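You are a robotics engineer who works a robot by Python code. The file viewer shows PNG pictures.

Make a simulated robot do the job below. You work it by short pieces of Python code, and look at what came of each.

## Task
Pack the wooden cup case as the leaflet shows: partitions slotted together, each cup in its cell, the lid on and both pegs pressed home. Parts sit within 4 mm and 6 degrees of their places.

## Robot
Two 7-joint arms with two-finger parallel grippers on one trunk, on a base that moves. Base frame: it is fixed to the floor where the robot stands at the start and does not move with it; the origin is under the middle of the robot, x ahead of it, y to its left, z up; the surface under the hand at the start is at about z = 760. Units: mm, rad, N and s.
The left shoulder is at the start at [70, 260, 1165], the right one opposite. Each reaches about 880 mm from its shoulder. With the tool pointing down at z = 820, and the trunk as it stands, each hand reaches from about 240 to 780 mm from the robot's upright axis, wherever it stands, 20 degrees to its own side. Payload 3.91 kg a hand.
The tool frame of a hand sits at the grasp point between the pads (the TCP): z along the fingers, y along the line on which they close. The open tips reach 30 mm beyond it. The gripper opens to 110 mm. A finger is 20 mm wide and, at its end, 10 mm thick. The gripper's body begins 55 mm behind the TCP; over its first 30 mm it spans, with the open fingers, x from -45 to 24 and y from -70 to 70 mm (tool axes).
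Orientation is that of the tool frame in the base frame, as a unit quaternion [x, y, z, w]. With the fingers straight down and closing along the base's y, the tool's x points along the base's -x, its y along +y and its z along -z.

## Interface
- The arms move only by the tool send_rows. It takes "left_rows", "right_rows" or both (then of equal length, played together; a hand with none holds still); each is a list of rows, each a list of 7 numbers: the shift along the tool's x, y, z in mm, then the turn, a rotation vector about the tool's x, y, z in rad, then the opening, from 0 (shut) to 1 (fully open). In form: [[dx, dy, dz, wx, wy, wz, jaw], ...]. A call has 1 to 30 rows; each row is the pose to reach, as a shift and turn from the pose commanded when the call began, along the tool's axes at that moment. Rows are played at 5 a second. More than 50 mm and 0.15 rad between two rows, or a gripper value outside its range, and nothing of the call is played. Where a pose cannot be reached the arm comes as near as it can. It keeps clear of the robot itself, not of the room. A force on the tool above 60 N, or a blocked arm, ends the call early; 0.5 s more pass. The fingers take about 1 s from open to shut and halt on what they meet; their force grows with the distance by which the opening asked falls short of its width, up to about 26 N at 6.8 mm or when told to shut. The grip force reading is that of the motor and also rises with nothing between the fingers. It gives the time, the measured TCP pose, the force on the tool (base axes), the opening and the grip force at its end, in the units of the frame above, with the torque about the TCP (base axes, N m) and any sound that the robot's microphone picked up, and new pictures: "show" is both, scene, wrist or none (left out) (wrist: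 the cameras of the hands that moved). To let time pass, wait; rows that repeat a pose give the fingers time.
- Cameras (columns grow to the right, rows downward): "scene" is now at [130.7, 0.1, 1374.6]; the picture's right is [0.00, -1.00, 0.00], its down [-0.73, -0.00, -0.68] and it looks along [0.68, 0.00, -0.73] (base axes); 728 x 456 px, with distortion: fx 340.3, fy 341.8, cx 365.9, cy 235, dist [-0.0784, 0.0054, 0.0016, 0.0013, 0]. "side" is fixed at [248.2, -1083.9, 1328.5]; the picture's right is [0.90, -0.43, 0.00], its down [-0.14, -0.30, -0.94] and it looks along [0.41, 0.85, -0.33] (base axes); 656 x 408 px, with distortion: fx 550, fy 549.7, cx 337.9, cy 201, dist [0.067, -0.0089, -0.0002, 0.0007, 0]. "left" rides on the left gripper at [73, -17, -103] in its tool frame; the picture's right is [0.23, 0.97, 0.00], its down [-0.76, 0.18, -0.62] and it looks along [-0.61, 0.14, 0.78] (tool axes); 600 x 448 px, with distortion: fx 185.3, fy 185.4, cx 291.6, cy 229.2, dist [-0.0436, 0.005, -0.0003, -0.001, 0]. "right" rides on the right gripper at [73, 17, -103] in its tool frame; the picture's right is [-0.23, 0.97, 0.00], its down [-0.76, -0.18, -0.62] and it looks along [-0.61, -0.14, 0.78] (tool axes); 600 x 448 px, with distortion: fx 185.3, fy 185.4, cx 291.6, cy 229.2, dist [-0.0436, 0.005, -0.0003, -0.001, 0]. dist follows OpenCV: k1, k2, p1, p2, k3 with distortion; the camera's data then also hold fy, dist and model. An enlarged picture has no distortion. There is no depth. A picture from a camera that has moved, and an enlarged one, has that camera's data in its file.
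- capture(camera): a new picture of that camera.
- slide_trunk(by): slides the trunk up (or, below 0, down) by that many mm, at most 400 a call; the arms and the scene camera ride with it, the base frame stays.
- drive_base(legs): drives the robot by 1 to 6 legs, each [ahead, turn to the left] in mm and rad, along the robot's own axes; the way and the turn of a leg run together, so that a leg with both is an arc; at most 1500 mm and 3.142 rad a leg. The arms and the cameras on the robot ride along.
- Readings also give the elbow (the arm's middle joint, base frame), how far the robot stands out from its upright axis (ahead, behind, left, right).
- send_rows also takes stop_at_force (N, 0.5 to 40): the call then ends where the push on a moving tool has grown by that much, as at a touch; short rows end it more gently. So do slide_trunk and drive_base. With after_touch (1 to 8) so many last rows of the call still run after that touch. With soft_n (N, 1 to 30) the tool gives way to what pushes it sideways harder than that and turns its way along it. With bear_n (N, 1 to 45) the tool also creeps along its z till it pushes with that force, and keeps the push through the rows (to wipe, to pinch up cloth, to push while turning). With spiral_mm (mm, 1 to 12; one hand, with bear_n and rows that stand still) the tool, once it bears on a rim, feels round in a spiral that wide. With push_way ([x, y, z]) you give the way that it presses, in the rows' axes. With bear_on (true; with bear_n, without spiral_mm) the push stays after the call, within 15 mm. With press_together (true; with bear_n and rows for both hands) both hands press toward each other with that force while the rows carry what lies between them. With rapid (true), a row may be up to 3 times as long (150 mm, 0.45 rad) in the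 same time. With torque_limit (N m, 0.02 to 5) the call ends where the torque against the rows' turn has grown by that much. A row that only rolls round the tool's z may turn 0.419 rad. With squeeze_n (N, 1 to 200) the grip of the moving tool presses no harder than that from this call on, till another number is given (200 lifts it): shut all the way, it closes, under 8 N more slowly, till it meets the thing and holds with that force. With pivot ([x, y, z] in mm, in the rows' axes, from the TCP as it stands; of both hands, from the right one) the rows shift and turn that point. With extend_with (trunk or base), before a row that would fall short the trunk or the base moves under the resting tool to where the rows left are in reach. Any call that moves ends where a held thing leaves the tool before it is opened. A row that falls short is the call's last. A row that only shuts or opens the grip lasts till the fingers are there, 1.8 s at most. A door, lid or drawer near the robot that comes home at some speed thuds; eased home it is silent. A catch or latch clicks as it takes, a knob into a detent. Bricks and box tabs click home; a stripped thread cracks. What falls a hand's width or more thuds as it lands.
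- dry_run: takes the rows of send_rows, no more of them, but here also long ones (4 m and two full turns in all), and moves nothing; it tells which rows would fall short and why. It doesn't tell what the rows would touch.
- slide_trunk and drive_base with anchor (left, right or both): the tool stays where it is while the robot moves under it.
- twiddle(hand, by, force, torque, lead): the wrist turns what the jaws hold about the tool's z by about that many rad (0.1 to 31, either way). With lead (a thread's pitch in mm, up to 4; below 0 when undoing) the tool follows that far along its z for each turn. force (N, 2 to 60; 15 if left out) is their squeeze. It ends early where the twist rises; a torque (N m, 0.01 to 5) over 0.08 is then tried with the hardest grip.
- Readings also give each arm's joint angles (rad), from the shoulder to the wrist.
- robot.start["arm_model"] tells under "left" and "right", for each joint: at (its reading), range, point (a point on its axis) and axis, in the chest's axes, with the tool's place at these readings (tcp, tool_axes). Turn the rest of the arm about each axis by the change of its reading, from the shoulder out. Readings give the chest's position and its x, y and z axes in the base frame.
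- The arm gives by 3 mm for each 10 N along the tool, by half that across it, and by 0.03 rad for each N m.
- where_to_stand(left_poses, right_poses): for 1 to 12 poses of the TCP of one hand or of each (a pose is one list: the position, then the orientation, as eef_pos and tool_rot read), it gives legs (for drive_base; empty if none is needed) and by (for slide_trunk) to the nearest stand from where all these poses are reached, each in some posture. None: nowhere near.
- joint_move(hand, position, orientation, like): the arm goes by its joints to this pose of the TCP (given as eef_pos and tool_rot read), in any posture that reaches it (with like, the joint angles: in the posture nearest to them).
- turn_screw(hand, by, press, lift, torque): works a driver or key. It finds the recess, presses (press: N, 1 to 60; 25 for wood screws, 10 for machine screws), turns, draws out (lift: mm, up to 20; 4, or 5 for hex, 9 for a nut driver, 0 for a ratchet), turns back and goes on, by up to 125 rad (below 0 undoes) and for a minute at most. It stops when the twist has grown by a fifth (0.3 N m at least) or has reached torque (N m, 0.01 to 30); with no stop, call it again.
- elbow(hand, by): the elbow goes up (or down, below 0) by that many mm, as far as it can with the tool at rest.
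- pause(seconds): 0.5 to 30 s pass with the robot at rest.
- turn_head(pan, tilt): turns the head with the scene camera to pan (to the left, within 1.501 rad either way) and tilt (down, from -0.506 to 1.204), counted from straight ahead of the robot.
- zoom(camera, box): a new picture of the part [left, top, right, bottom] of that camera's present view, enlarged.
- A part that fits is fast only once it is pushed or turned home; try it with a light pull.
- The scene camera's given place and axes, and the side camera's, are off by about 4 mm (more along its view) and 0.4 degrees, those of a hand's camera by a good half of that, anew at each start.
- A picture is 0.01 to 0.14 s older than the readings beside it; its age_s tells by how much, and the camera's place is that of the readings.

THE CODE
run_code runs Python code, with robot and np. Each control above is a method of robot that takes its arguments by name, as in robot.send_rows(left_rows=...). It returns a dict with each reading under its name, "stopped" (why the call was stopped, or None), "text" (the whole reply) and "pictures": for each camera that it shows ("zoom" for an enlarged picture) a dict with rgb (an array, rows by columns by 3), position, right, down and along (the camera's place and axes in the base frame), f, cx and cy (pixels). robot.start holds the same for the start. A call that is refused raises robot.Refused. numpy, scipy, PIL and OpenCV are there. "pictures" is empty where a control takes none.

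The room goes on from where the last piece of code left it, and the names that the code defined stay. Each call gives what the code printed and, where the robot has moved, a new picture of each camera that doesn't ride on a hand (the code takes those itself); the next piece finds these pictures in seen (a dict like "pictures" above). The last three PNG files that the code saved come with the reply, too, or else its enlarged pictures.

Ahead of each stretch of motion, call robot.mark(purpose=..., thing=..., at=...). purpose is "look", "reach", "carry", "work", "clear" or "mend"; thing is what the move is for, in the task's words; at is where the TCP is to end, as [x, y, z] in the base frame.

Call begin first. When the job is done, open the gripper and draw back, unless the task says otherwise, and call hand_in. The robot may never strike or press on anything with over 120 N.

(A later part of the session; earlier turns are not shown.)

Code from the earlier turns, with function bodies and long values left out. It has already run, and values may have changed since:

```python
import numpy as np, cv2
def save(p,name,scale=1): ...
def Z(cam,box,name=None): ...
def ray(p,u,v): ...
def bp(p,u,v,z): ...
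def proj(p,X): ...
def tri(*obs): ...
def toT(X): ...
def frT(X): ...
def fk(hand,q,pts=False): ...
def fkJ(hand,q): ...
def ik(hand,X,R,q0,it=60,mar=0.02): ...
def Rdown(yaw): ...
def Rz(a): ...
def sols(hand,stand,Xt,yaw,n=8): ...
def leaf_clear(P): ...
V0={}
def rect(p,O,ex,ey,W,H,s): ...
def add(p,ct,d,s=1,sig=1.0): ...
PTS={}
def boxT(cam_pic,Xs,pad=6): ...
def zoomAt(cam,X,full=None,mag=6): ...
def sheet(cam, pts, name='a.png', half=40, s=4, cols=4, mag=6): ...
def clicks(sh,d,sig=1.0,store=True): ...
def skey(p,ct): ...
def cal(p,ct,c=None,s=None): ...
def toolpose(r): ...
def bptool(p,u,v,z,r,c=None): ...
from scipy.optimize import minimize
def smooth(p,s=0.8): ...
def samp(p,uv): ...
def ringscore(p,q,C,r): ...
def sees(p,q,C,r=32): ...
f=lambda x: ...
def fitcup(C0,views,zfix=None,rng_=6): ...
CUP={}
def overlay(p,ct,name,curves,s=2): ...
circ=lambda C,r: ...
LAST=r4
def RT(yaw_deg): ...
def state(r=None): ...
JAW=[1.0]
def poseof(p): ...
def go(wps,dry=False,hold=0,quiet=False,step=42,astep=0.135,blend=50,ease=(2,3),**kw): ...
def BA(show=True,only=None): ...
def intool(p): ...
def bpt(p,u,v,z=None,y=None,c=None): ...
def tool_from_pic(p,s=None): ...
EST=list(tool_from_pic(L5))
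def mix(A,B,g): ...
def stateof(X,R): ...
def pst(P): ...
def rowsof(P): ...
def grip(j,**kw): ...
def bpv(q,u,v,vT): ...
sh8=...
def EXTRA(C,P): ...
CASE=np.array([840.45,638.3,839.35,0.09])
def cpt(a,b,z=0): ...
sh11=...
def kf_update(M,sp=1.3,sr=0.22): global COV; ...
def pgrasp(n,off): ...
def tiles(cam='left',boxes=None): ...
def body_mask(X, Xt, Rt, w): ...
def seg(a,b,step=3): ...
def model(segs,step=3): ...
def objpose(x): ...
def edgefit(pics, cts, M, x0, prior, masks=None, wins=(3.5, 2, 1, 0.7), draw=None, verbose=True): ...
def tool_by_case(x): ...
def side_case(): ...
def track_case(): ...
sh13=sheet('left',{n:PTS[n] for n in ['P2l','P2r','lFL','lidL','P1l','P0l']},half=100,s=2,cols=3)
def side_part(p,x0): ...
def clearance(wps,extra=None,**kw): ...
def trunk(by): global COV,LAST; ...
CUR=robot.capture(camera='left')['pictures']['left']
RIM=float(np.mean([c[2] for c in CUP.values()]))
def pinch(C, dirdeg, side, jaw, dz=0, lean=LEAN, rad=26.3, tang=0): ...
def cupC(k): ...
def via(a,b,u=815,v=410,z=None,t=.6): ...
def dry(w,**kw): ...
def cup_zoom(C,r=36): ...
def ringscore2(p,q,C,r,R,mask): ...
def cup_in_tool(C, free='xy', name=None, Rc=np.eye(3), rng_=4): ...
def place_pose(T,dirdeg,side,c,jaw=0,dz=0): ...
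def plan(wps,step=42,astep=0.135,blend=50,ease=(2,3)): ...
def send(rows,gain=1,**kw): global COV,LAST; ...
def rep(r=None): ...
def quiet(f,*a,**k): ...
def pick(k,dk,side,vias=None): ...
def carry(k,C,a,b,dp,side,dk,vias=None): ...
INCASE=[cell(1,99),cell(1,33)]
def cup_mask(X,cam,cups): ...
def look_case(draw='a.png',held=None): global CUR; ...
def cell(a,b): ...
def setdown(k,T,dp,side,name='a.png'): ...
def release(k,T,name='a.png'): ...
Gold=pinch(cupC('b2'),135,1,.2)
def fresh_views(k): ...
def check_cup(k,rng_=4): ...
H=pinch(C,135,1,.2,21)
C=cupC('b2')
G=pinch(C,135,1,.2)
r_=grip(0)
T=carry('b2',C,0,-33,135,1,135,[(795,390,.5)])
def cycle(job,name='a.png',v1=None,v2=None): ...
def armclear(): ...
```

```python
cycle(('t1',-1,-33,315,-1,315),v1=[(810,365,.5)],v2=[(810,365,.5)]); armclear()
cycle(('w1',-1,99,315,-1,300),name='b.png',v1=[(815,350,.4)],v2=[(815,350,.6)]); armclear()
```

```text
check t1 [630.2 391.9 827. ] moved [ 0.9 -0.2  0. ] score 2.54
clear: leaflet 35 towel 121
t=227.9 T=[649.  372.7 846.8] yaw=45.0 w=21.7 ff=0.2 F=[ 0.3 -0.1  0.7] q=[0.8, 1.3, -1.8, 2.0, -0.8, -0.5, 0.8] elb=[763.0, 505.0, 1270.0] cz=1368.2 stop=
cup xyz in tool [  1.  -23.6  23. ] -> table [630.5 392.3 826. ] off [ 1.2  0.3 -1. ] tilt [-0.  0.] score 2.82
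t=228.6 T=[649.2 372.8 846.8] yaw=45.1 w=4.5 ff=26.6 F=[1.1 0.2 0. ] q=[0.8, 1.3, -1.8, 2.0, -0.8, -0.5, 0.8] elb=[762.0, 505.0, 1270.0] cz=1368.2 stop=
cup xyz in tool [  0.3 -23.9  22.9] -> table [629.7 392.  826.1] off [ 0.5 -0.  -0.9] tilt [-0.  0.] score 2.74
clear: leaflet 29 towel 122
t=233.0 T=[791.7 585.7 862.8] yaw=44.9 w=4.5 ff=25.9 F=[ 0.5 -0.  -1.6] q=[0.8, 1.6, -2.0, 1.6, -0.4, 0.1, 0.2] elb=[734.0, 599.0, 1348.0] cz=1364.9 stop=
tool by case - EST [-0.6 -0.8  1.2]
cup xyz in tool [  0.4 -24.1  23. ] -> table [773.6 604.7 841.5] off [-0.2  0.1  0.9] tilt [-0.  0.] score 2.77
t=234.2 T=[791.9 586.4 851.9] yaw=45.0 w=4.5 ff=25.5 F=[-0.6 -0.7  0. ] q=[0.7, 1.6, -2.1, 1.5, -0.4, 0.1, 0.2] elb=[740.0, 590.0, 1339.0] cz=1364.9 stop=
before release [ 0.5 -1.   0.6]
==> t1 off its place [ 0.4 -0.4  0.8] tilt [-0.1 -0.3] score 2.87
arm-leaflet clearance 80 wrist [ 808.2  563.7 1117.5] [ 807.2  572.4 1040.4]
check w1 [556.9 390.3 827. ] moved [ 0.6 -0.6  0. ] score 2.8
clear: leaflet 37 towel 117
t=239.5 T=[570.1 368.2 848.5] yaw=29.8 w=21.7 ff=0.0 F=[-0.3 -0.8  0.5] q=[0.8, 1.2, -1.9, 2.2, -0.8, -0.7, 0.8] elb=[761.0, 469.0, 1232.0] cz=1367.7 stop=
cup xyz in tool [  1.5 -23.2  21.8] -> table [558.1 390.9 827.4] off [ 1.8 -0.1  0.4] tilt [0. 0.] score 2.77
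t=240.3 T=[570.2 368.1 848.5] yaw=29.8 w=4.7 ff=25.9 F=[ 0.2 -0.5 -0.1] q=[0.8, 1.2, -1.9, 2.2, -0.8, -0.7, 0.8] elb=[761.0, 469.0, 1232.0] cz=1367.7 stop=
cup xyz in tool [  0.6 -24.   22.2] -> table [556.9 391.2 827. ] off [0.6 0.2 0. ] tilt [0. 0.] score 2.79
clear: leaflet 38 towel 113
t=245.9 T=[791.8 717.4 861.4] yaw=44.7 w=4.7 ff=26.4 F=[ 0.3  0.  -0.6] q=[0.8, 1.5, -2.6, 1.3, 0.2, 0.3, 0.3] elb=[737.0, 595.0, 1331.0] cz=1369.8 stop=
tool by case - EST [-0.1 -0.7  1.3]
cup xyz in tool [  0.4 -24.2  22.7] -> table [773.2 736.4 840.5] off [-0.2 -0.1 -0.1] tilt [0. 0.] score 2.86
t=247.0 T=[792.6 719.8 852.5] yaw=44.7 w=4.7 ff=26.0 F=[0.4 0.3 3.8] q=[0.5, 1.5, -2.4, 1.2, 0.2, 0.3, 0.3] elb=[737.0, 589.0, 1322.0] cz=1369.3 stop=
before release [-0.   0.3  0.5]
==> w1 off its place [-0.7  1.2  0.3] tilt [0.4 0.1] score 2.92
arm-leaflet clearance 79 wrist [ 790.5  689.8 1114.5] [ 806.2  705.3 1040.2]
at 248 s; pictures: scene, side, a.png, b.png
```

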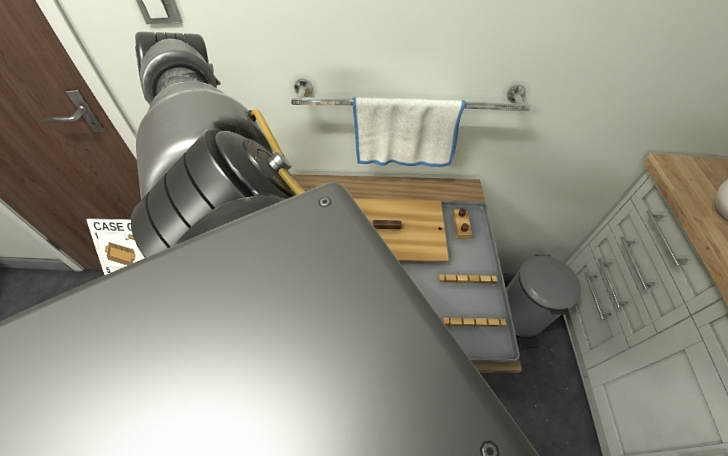

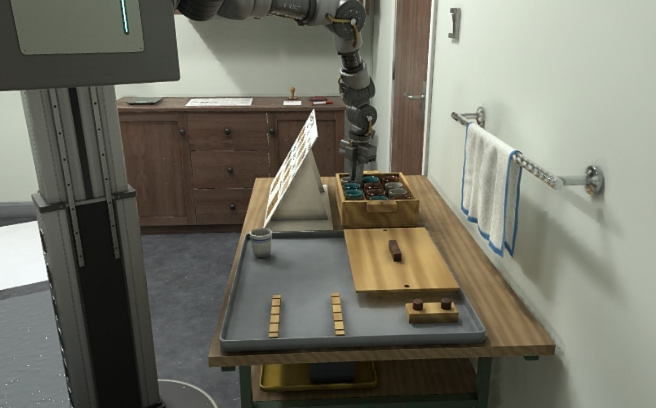

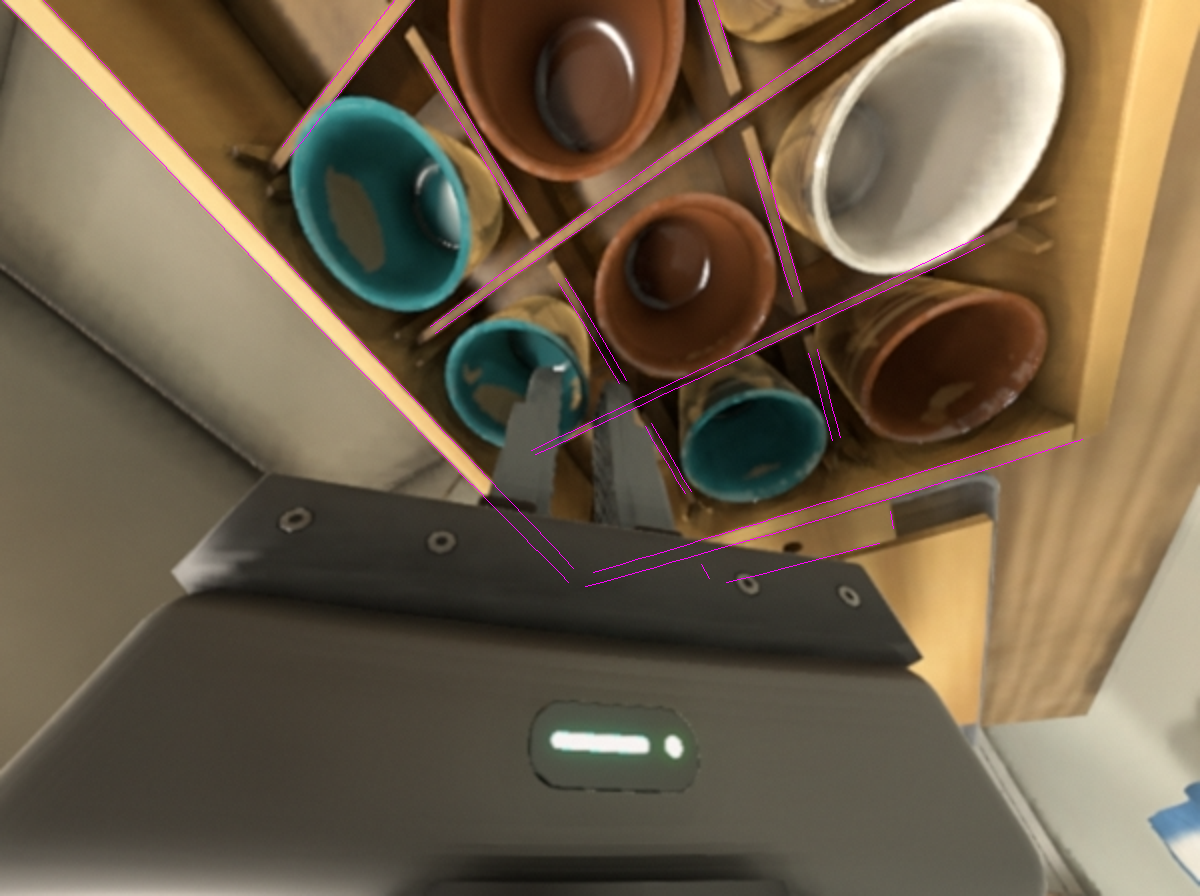

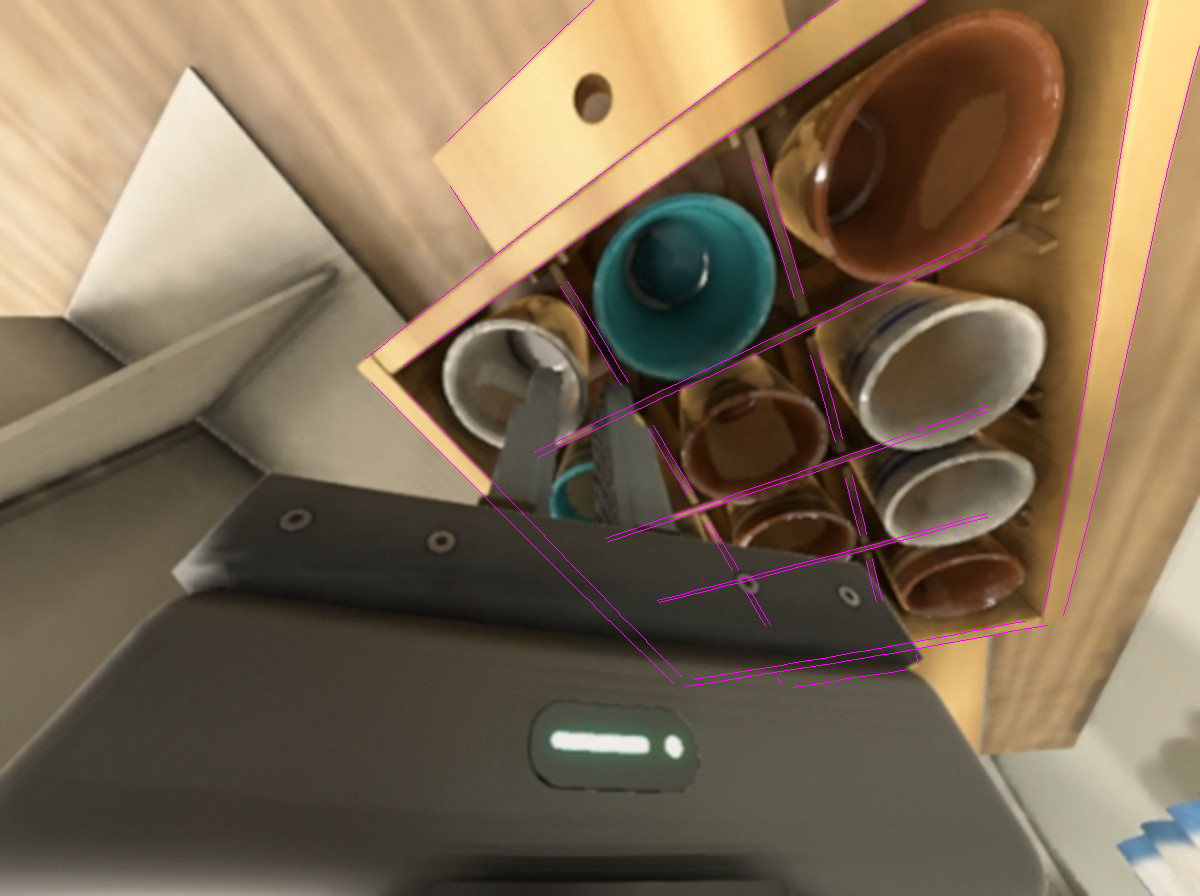

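```python
cycle(('w2',-1,-99,45,1,25),v1=[(810,350,.45)],v2=[(800,340,.6)]); armclear()
ps_=track_case(); overlay(ps_,'side','b.png',[circ(frT(Tc+[-.2,-.3,0]),27.1) for Tc in INCASE])
```

```text
check w2 [524.4 321.1 827. ] moved [ 0.4 -1.1  0. ] score 2.79
clear: leaflet 36 towel 88
t=253.8 T=[547.5 335.  846.8] yaw=-65.0 w=21.9 ff=0.0 F=[ 0.2 -0.6  0.1] q=[0.5, 1.2, -1.6, 2.2, -0.8, -0.8, -1.1] elb=[746.0, 499.0, 1212.0] cz=1369.6 stop=
cup xyz in tool [ 1.7 23.9 21.3] -> table [525.  321.  827.6] off [ 1.  -1.3  0.7] tilt [-0.  0.] score 2.19
t=254.5 T=[547.4 334.9 846.9] yaw=-65.0 w=4.6 ff=26.0 F=[-0.3  0.3  0.4] q=[0.5, 1.2, -1.6, 2.2, -0.8, -0.8, -1.1] elb=[746.0, 499.0, 1212.0] cz=1369.6 stop=
cup xyz in tool [ 0.3 24.2 21.5] -> table [524.1 322.2 827.5] off [ 0.1 -0.1  0.5] tilt [-0.  0.] score 2.05
clear: leaflet 39 towel 110
t=259.3 T=[794.1 559.  858.4] yaw=-45.0 w=4.6 ff=25.7 F=[-0.2 -0.2 -1.2] q=[0.5, 1.6, -1.9, 1.5, -0.2, 0.2, -1.4] elb=[739.0, 593.0, 1350.0] cz=1367.3 stop=
tool by case - EST [ 0.4  1.1 -1.2]
cup xyz in tool [ 0.2 23.8 21.4] -> table [774.6 539.3 840.3] off [ 0.4  0.7 -0.3] tilt [-0.  0.] score 2.63
t=260.4 T=[793.8 556.  849.7] yaw=-45.0 w=4.6 ff=26.1 F=[0.8 0.2 2.3] q=[0.5, 1.6, -1.9, 1.5, -0.2, 0.2, -1.3] elb=[737.0, 588.0, 1341.0] cz=1367.4 stop=
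before release [0.3 0.3 0.3]
==> w2 off its place [-0.1 -0.5 -0.6] tilt [ 0.5 -0. ] score 2.59
arm-leaflet clearance 80 wrist [ 802.5  569.1 1115.7] [ 806.7  569.7 1038.2]
CASE [839.76, 637.67, 839.43, 0.23]
at 261 s; pictures: scene, side, a.png, b.png
```

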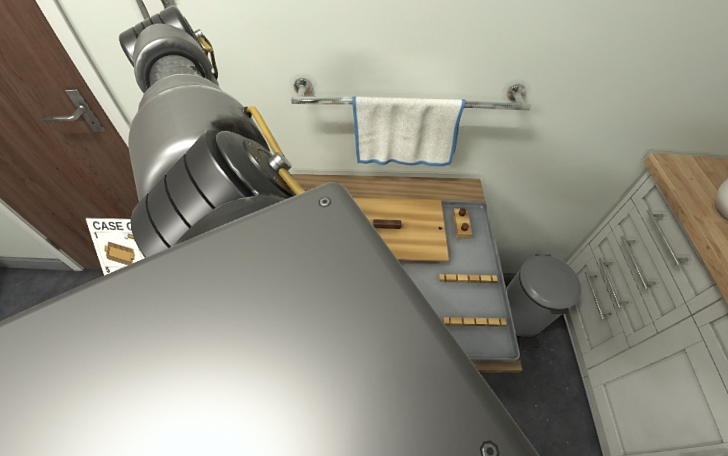

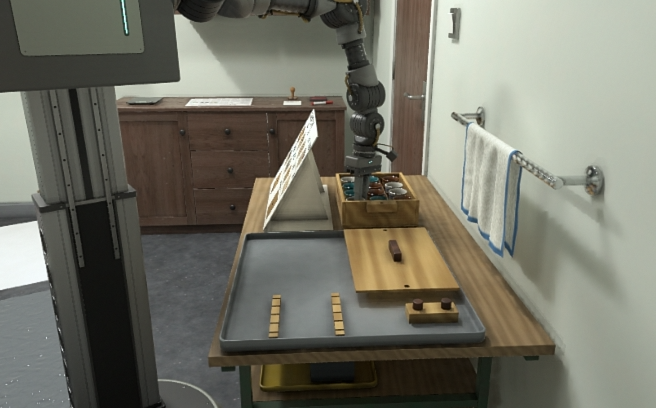

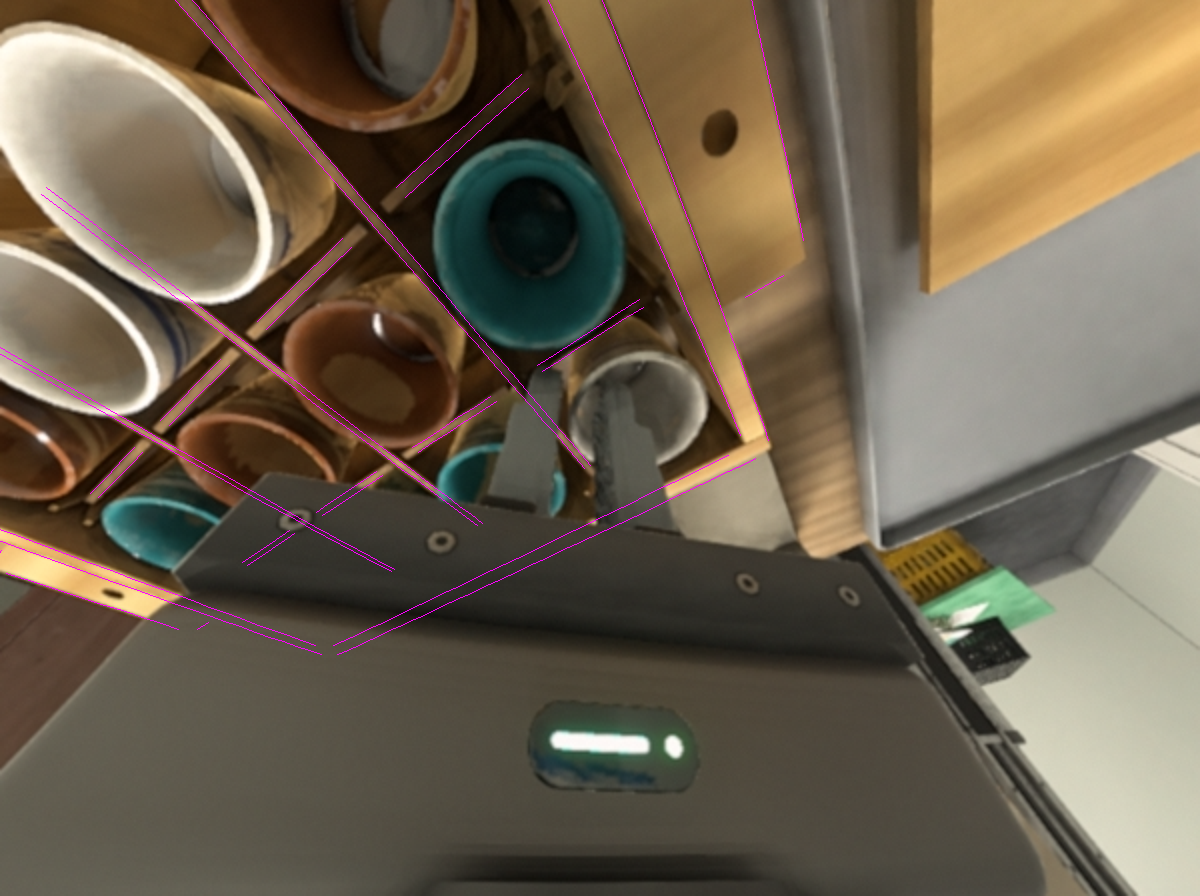

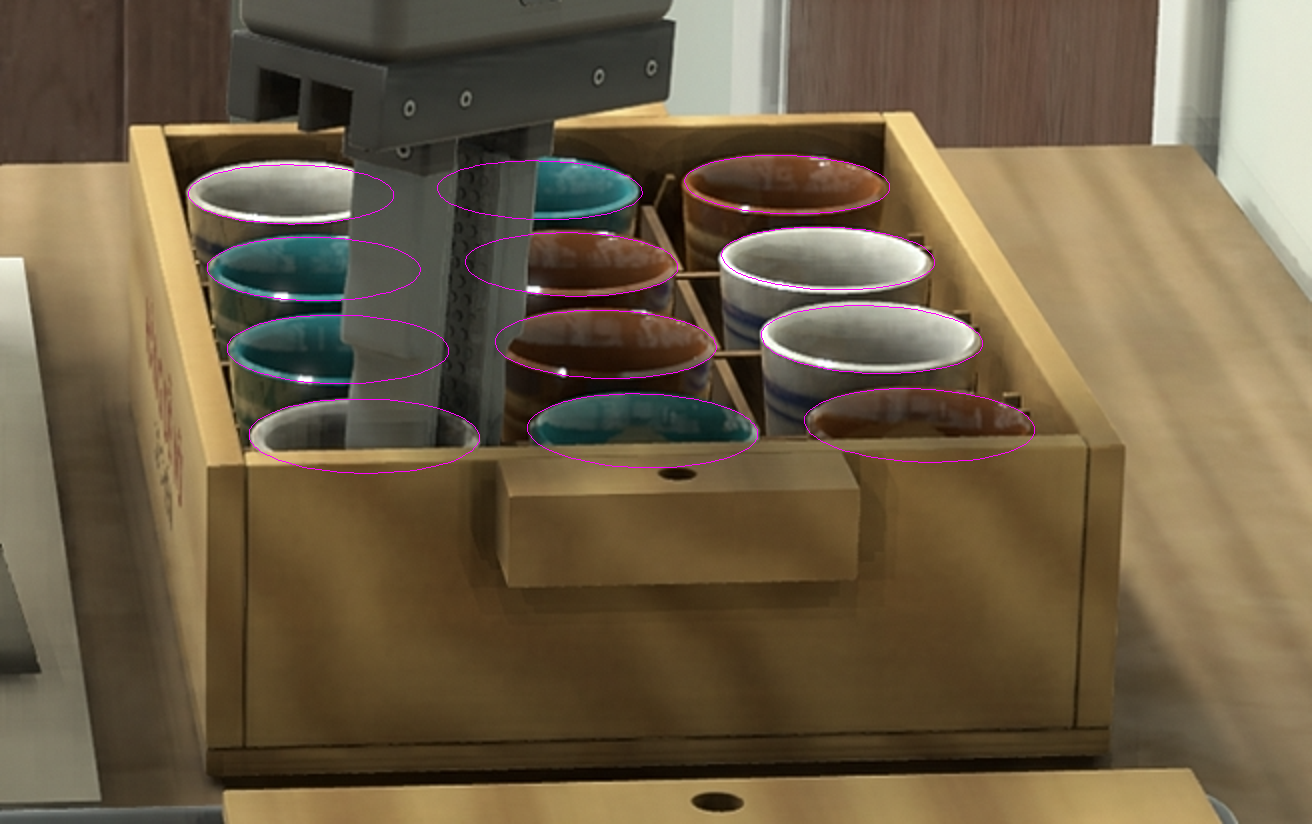

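```python
LID=np.r_[(toT(PTS['lidL'])+toT(PTS['lidR']))/2,0]; d_=toT(PTS['lidL'])-toT(PTS['lidR']); LID[3]=np.degrees(np.arctan2(-d_[0],d_[1])); print(LID,np.linalg.norm(d_))
print([ (toT(PTS[n])-LID[:3]).round(1).tolist() for n in ('lFL','lFR','lBL','lBR')])
LW,LL=106.4,165.9
LSEG=[((s*LW,-LL+3,0),(s*LW,LL-3,0)) for s in(1,-1)]+[((-LW+3,s*LL,0),(LW-3,s*LL,0)) for s in(1,-1)]; LM=model(LSEG,2)
pl=Z('side',[340,220,470,305])
xl0=edgefit([V0['de']],['side'],LM,np.r_[LID,0,0],[3,3,.05,.5,.01,.01],wins=(1.5,1,0.8)); xl=edgefit([pl],['side'],LM,np.r_[LID,0,0],[3,3,.05,.5,.01,.01],wins=(1.5,1,0.8))
def holesize(p,ct,X):
    q=cal(p,ct); f=lambda x:-ringscore(p,q,X+[x[0],x[1],0],x[2])
    best=min((f([a,b,r]),a,b,r) for a in np.arange(-2,2.1,.5) for b in np.arange(-2,2.1,.5) for r in np.arange(3.5,7,.3))
    o=minimize(f,best[1:],method='Nelder-Mead',options=dict(initial_simplex=np.array(best[1:])+np.vstack([np.zeros(3),np.eye(3)*.2]))); return o.x.round(2).tolist()
print('lid hole',holesize(sh13['lidL'][0],'left',PTS['lidL']),'case hole',holesize(sh11['hL'][0],'left',PTS['hL']),holesize(sh8['hL'][0],'left',PTS['hL']))
pp=Z('side',[398,288,465,330]); save(pp,'a.png',2)
pq=Z('scene',[440,195,490,250]); save(pq,'b.png',2)
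HSEG=[((s*9,-40,z),(s*9,40,z)) for s in(1,-1) for z in(0,20)]+[((-9,s*40,z),(9,s*40,z)) for s in(1,-1) for z in(0,20)]
O,R=objpose(np.r_[LID,0,0]); overlay(V0['de'],'side','c.png',[O+np.array(s_)@R.T for s_ in HSEG+LSEG])
```

```text
[837.6 237.8 796.6   0.1] 305.577090042559
[[-106.8, 165.4, -0.0], [-106.2, -166.0, -0.0], [106.4, 166.1, 0.0], [106.4, -165.8, -0.0]]
fit [837.44, 238.03, 796.6, 0.04, 0.0, -0.0] sd [0.09, 0.26, 0.05, 0.05, 0.01, 0.01] n 522 med|r| 0.08
fit [837.35, 238.25, 796.61, 0.05, 0.01, -0.0] sd [0.1, 0.25, 0.05, 0.06, 0.01, 0.01] n 530 med|r| 0.17
lid hole [-0.5, 0.0, 5.6] case hole [0.0, -0.5, 4.4] [-0.5, -0.5, 4.4]
at 261 s; pictures: a.png, b.png, c.png
```

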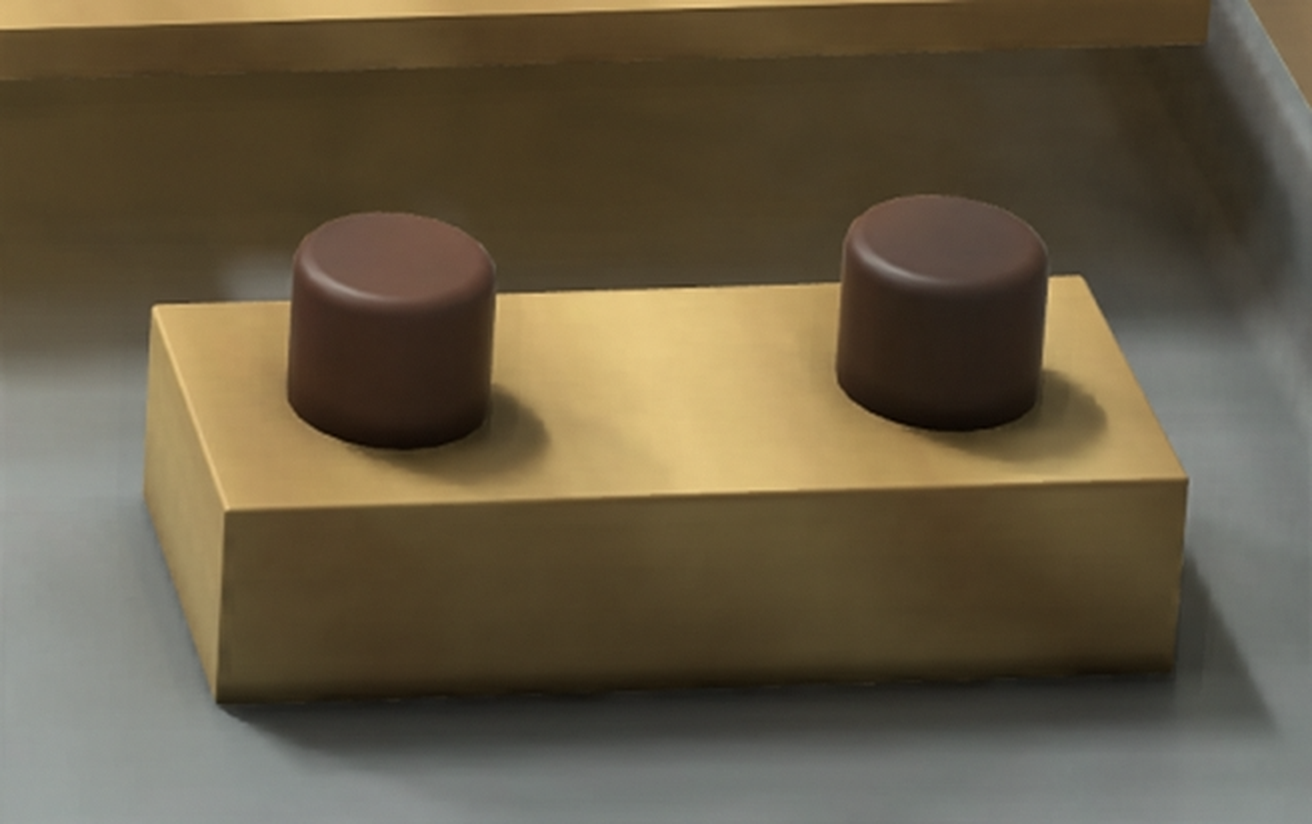

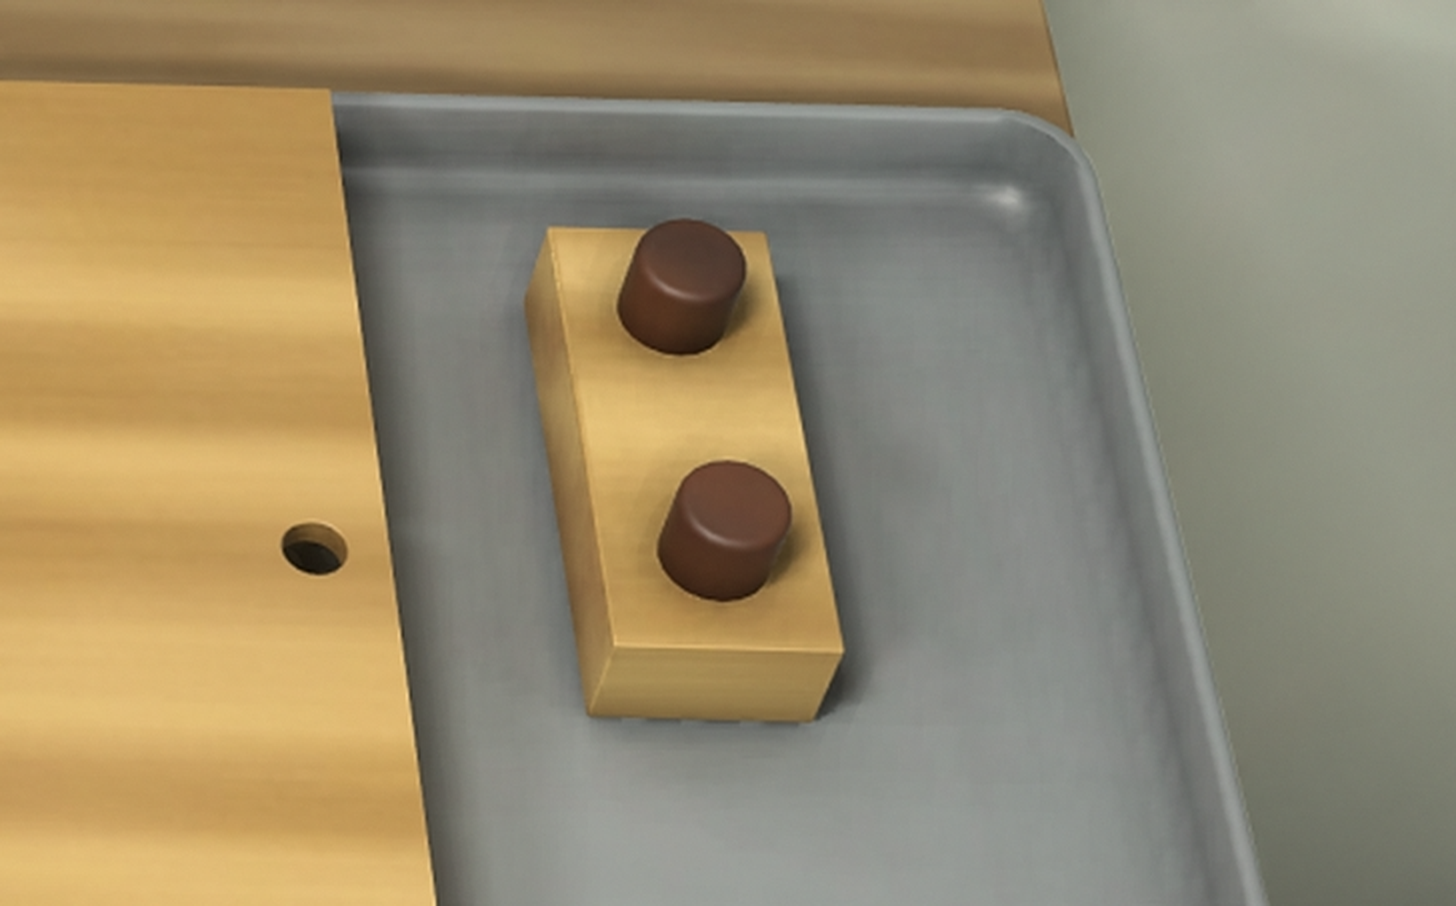

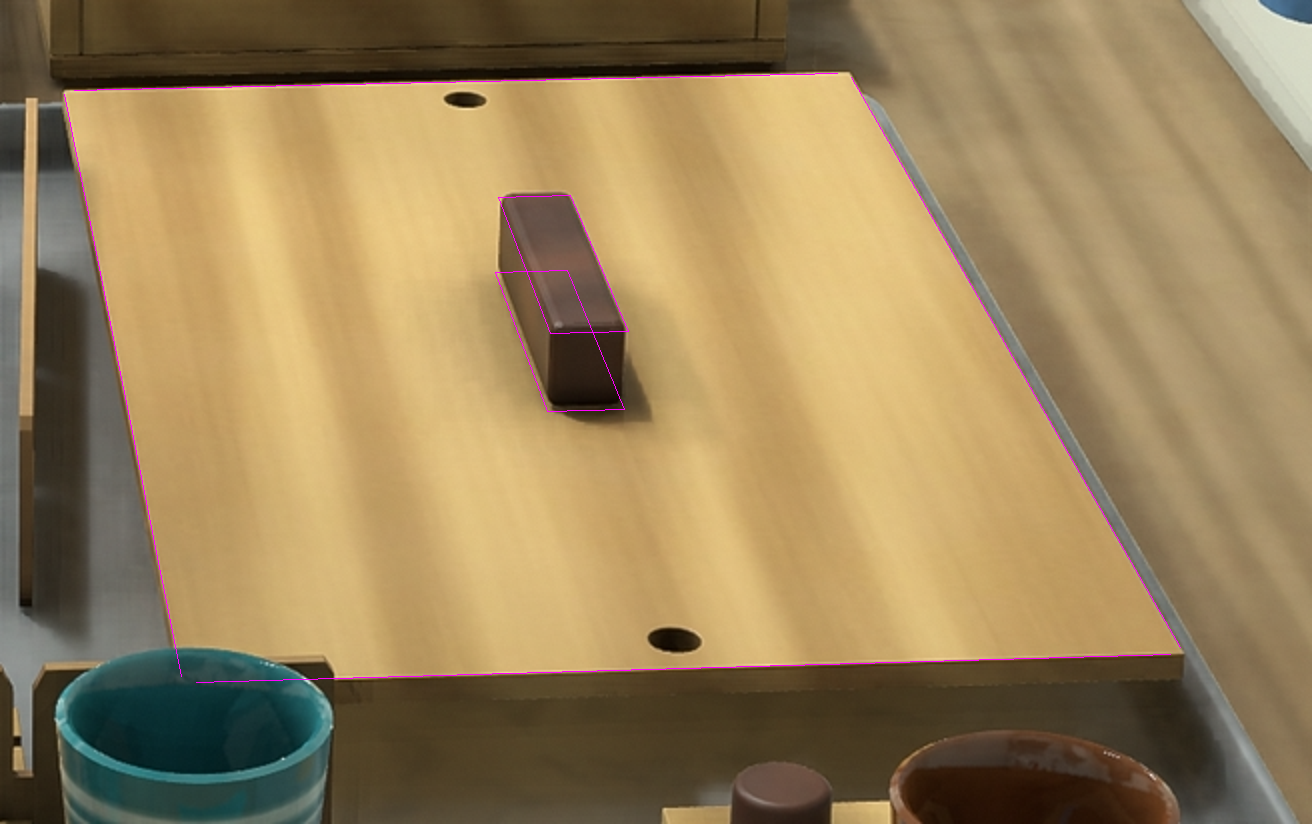

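```python
LID[3]=0.06
X_,y_,t_=stateof(*EST); yl=-90+LID[3]
robot.mark(purpose='reach',thing='lid',at=frT([LID[0],LID[1],830]).tolist())
w=[(X_[0],X_[1],915,y_,JAW[0],*t_),(LID[0],LID[1],925,yl,.32),(LID[0],LID[1],895,yl,.32)]
print(dry(w+[(LID[0],LID[1],830,yl,.32),(LID[0],LID[1],920,yl,0),(CASE[0],CASE[1],920,yl,0),(CASE[0],CASE[1],878,yl,0)],blend=15))
assert clearance(w,blend=[28,25])>20
go(w,blend=[28,25],ease='soft')
def look_lid(x0,draw='a.png',prior=[3,3,2,.5,.25,.25],M=None):
    global CUR
    CUR=robot.capture(camera='left')['pictures']['left']; ts=tiles(); Xc,Rc=tool_from_pic(CUR); w=LAST['left_gripper_width']
    x=edgefit(ts,['left']*len(ts),M or LM,np.r_[x0,0,0],prior,masks=lambda X,q,c:body_mask(X,Xc,Rc,w),wins=(3,1.6,1,0.7))
    O,R=objpose(x)
    if draw: overlay(CUR,'left',draw,[O+seg(a,b,8)[0]@R.T for a,b in LSEG+HSEG])
    O0,R0=objpose(np.r_[x0,0,0]); D=R0@R.T; T_=[O0+D@(Xc-O),D@Rc]; print('tool by lid',pst(T_),'| EST',pst(EST)); return x,T_
x_,T_=look_lid(LID)
```

```text
ok
clear: leaflet 37 towel 91
t=265.3 T=[838.5 237.3 895.3] yaw=-89.9 w=34.6 ff=0.1 F=[-0.4 -0.5 -0.1] q=[1.0, 1.1, -1.4, 1.4, -1.1, -0.2, -1.9] elb=[775.0, 438.0, 1270.0] cz=1371.9 stop=
fit [838.14, 237.78, 796.22, -0.02, -0.1, -0.01] sd [0.25, 3.0, 0.15, 0.06, 0.1, 0.25] n 397 med|r| 0.0
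tool by lid [836.5 237.4 894.2] yaw -89.88 tilt [-0.15, -0.11] | EST [837.7 237.8 895. ] yaw -89.94 tilt [-0.01, -0.01]
at 265 s; pictures: scene, side, a.png
```

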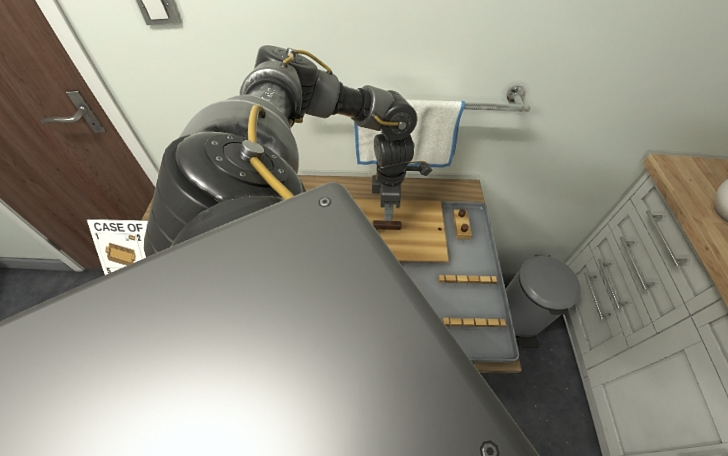

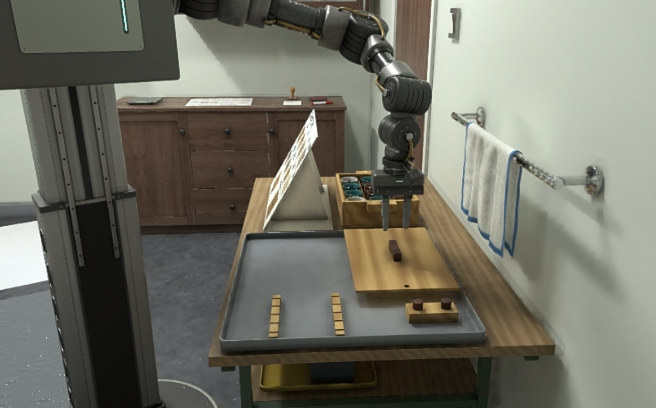

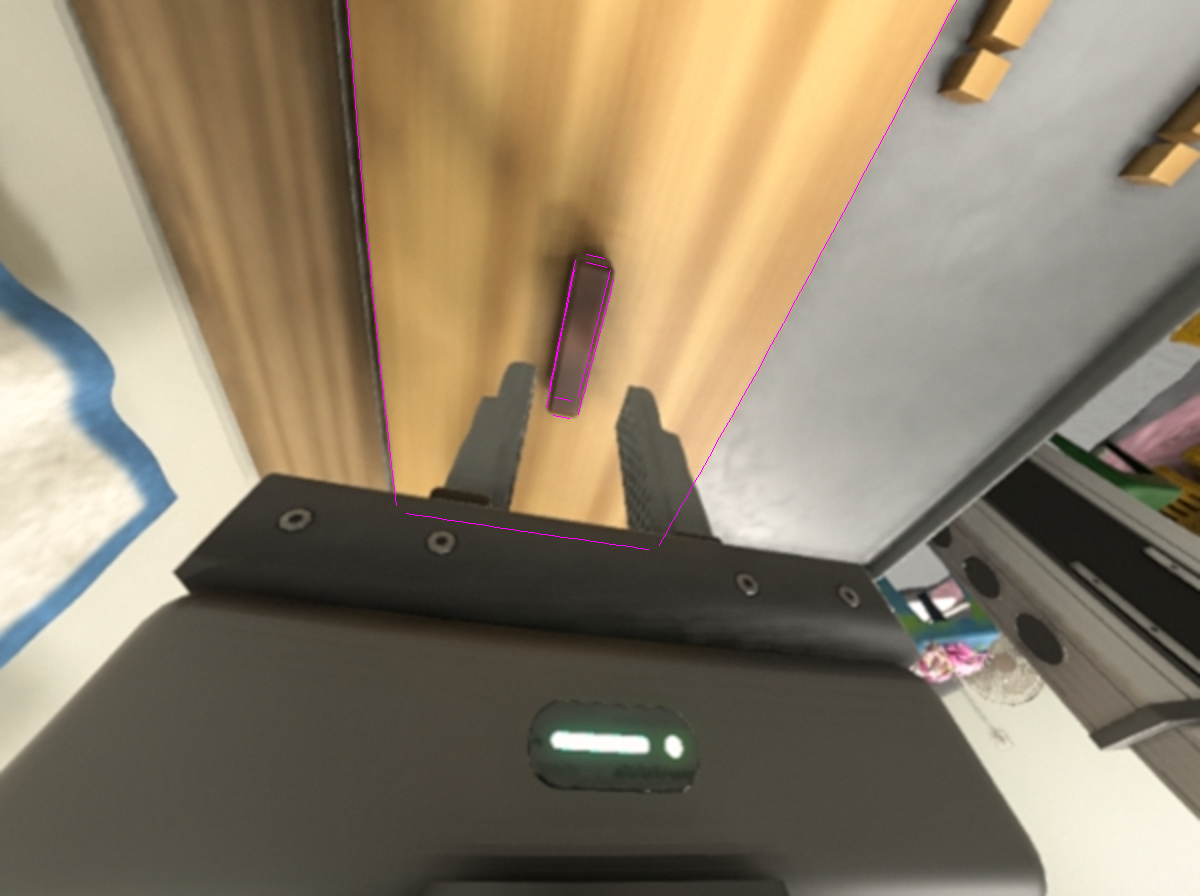

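```python
O,R=objpose(x_); ph=zoomAt('left',frT(LID[:3]+[0,0,10]),mag=4); overlay(ph,'left','b.png',[O+np.array(s_)@R.T for s_ in HSEG])
x_h=x_.copy(); Th=T_
go([(LID[0],LID[1],829.8,yl,.3)],step=22,ease=(1,3))
r_=grip(0); assert 14<r_['left_gripper_width']<20
x_,T_=look_lid(LID,None)
O,R=objpose(x_); ph2=zoomAt('left',frT(LID[:3]+[0,-35,10]),mag=6); overlay(ph2,'left','a.png',[O+np.array(s_)@R.T for s_ in HSEG])
pl=Z('side',[340,220,470,305]); xl=edgefit([pl],['side'],LM,np.r_[LID,0,0],[3,3,.05,.5,.01,.01],wins=(1.5,1,0.8))
```

```text
t=267.1 T=[838.6 238.  829.9] yaw=-90.0 w=33.3 ff=0.0 F=[-0.2  0.2  0.3] q=[0.9, 1.0, -1.5, 1.3, -1.0, -0.2, -2.0] elb=[768.0, 414.0, 1233.0] cz=1371.9 stop=
t=267.9 T=[838.6 238.  829.7] yaw=-90.0 w=17.5 ff=25.6 F=[-0.1 -0.8 -0.6] q=[0.9, 1.0, -1.5, 1.3, -1.0, -0.2, -2.0] elb=[768.0, 414.0, 1233.0] cz=1371.9 stop=
fit [838.71, 237.78, 796.36, 0.06, -0.18, -0.01] sd [0.37, 3.0, 0.12, 0.1, 0.11, 0.25] n 275 med|r| 0.03
tool by lid [837.3 237.2 828.4] yaw -89.87 tilt [0.05, -0.01] | EST [837.7 237.8 829.8] yaw -89.94 tilt [0.0, 0.0]
fit [837.51, 238.18, 796.61, 0.08, 0.0, -0.0] sd [0.11, 0.25, 0.05, 0.06, 0.01, 0.01] n 517 med|r| 0.2
at 268 s; pictures: scene, side, b.png, a.png
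```

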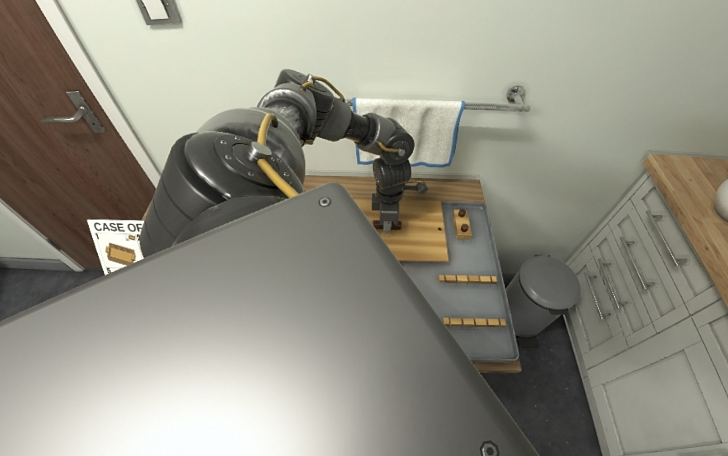

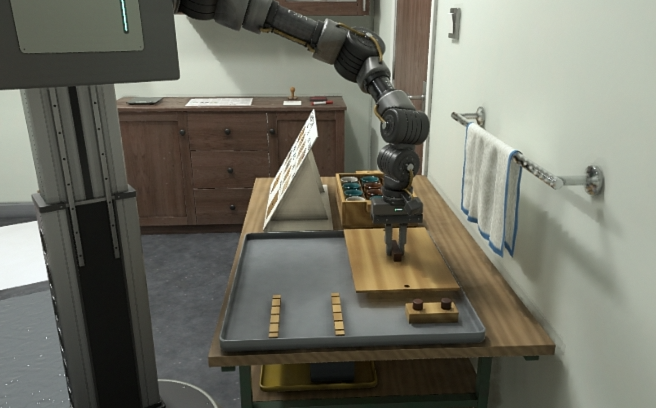

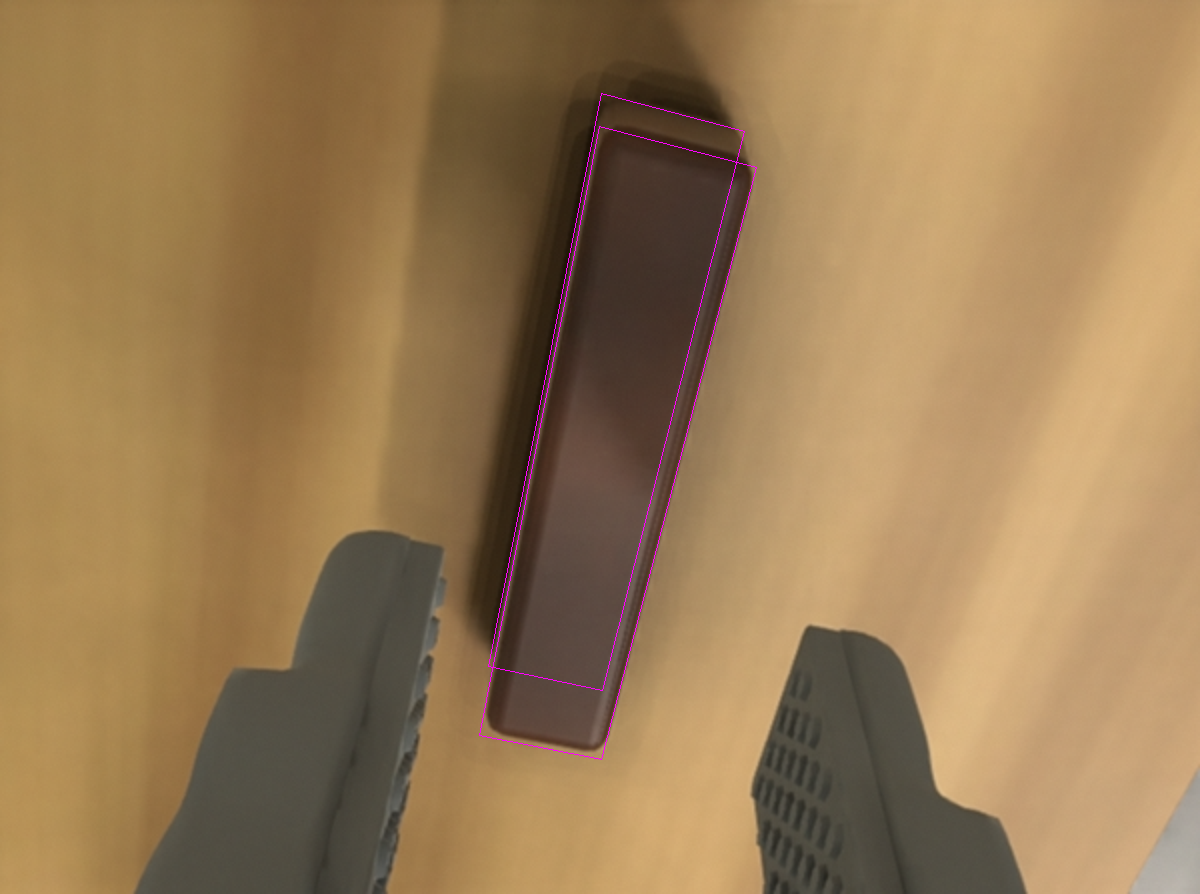

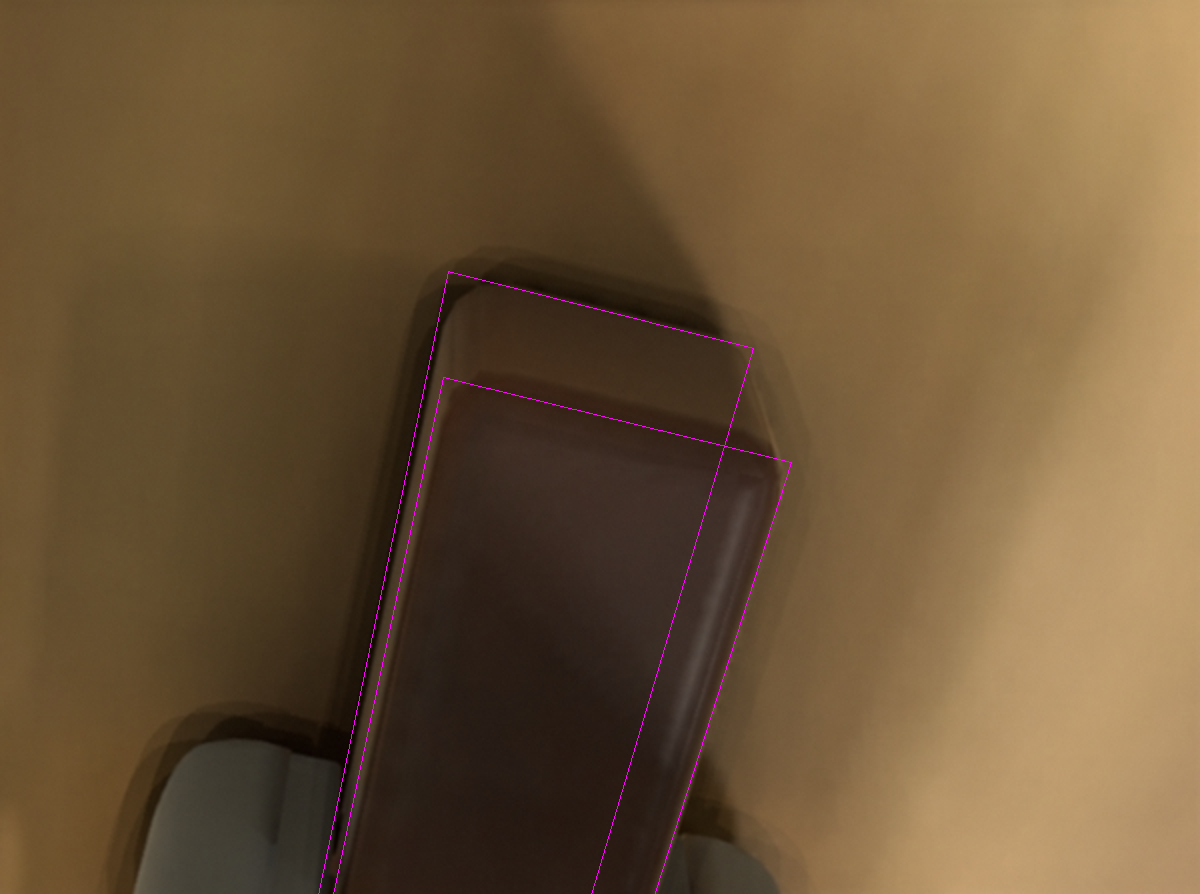

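```python
X_,y_,t_=stateof(*EST); g=cpt(-0.3,-0.3); yl=-90+CASE[3]+0.04
robot.mark(purpose='carry',thing='lid',at=frT([g[0],g[1],878]).tolist())
w=[(X_[0],X_[1],925,y_,0),(g[0],g[1],925,yl,0),(g[0],g[1],906,yl,0)]
assert clearance(w,extra=[(x,y,36,3) for x in(-166,0,166) for y in(-107,107)],blend=[25,15])>15
go(w,blend=[25,15],ease='soft',step=34)
pl=Z('side',[322,150,440,235]); save(pl,'a.png',2)
xl=edgefit([pl],['side'],LM,[g[0],g[1],873,.2,0,0],[3,1,3,.5,.5,.5],wins=(3,1.5,1,0.8))
save(robot.capture(camera='left')['pictures']['left'],'b.png',2)
```

```text
clear: leaflet 49 towel 58
t=272.5 T=[839.7 635.6 904.4] yaw=-90.0 w=17.5 ff=25.7 F=[ 0.7  0.4 -3.6] q=[0.6, 1.7, -2.0, 1.4, -0.2, 0.2, -2.2] elb=[724.0, 613.0, 1383.0] cz=1368.8 stop=
fit [837.74, 637.23, 872.95, 0.16, 0.05, -0.07] sd [0.18, 0.91, 0.29, 0.08, 0.04, 0.09] n 516 med|r| 0.07
at 273 s; pictures: scene, side, a.png, b.png
```

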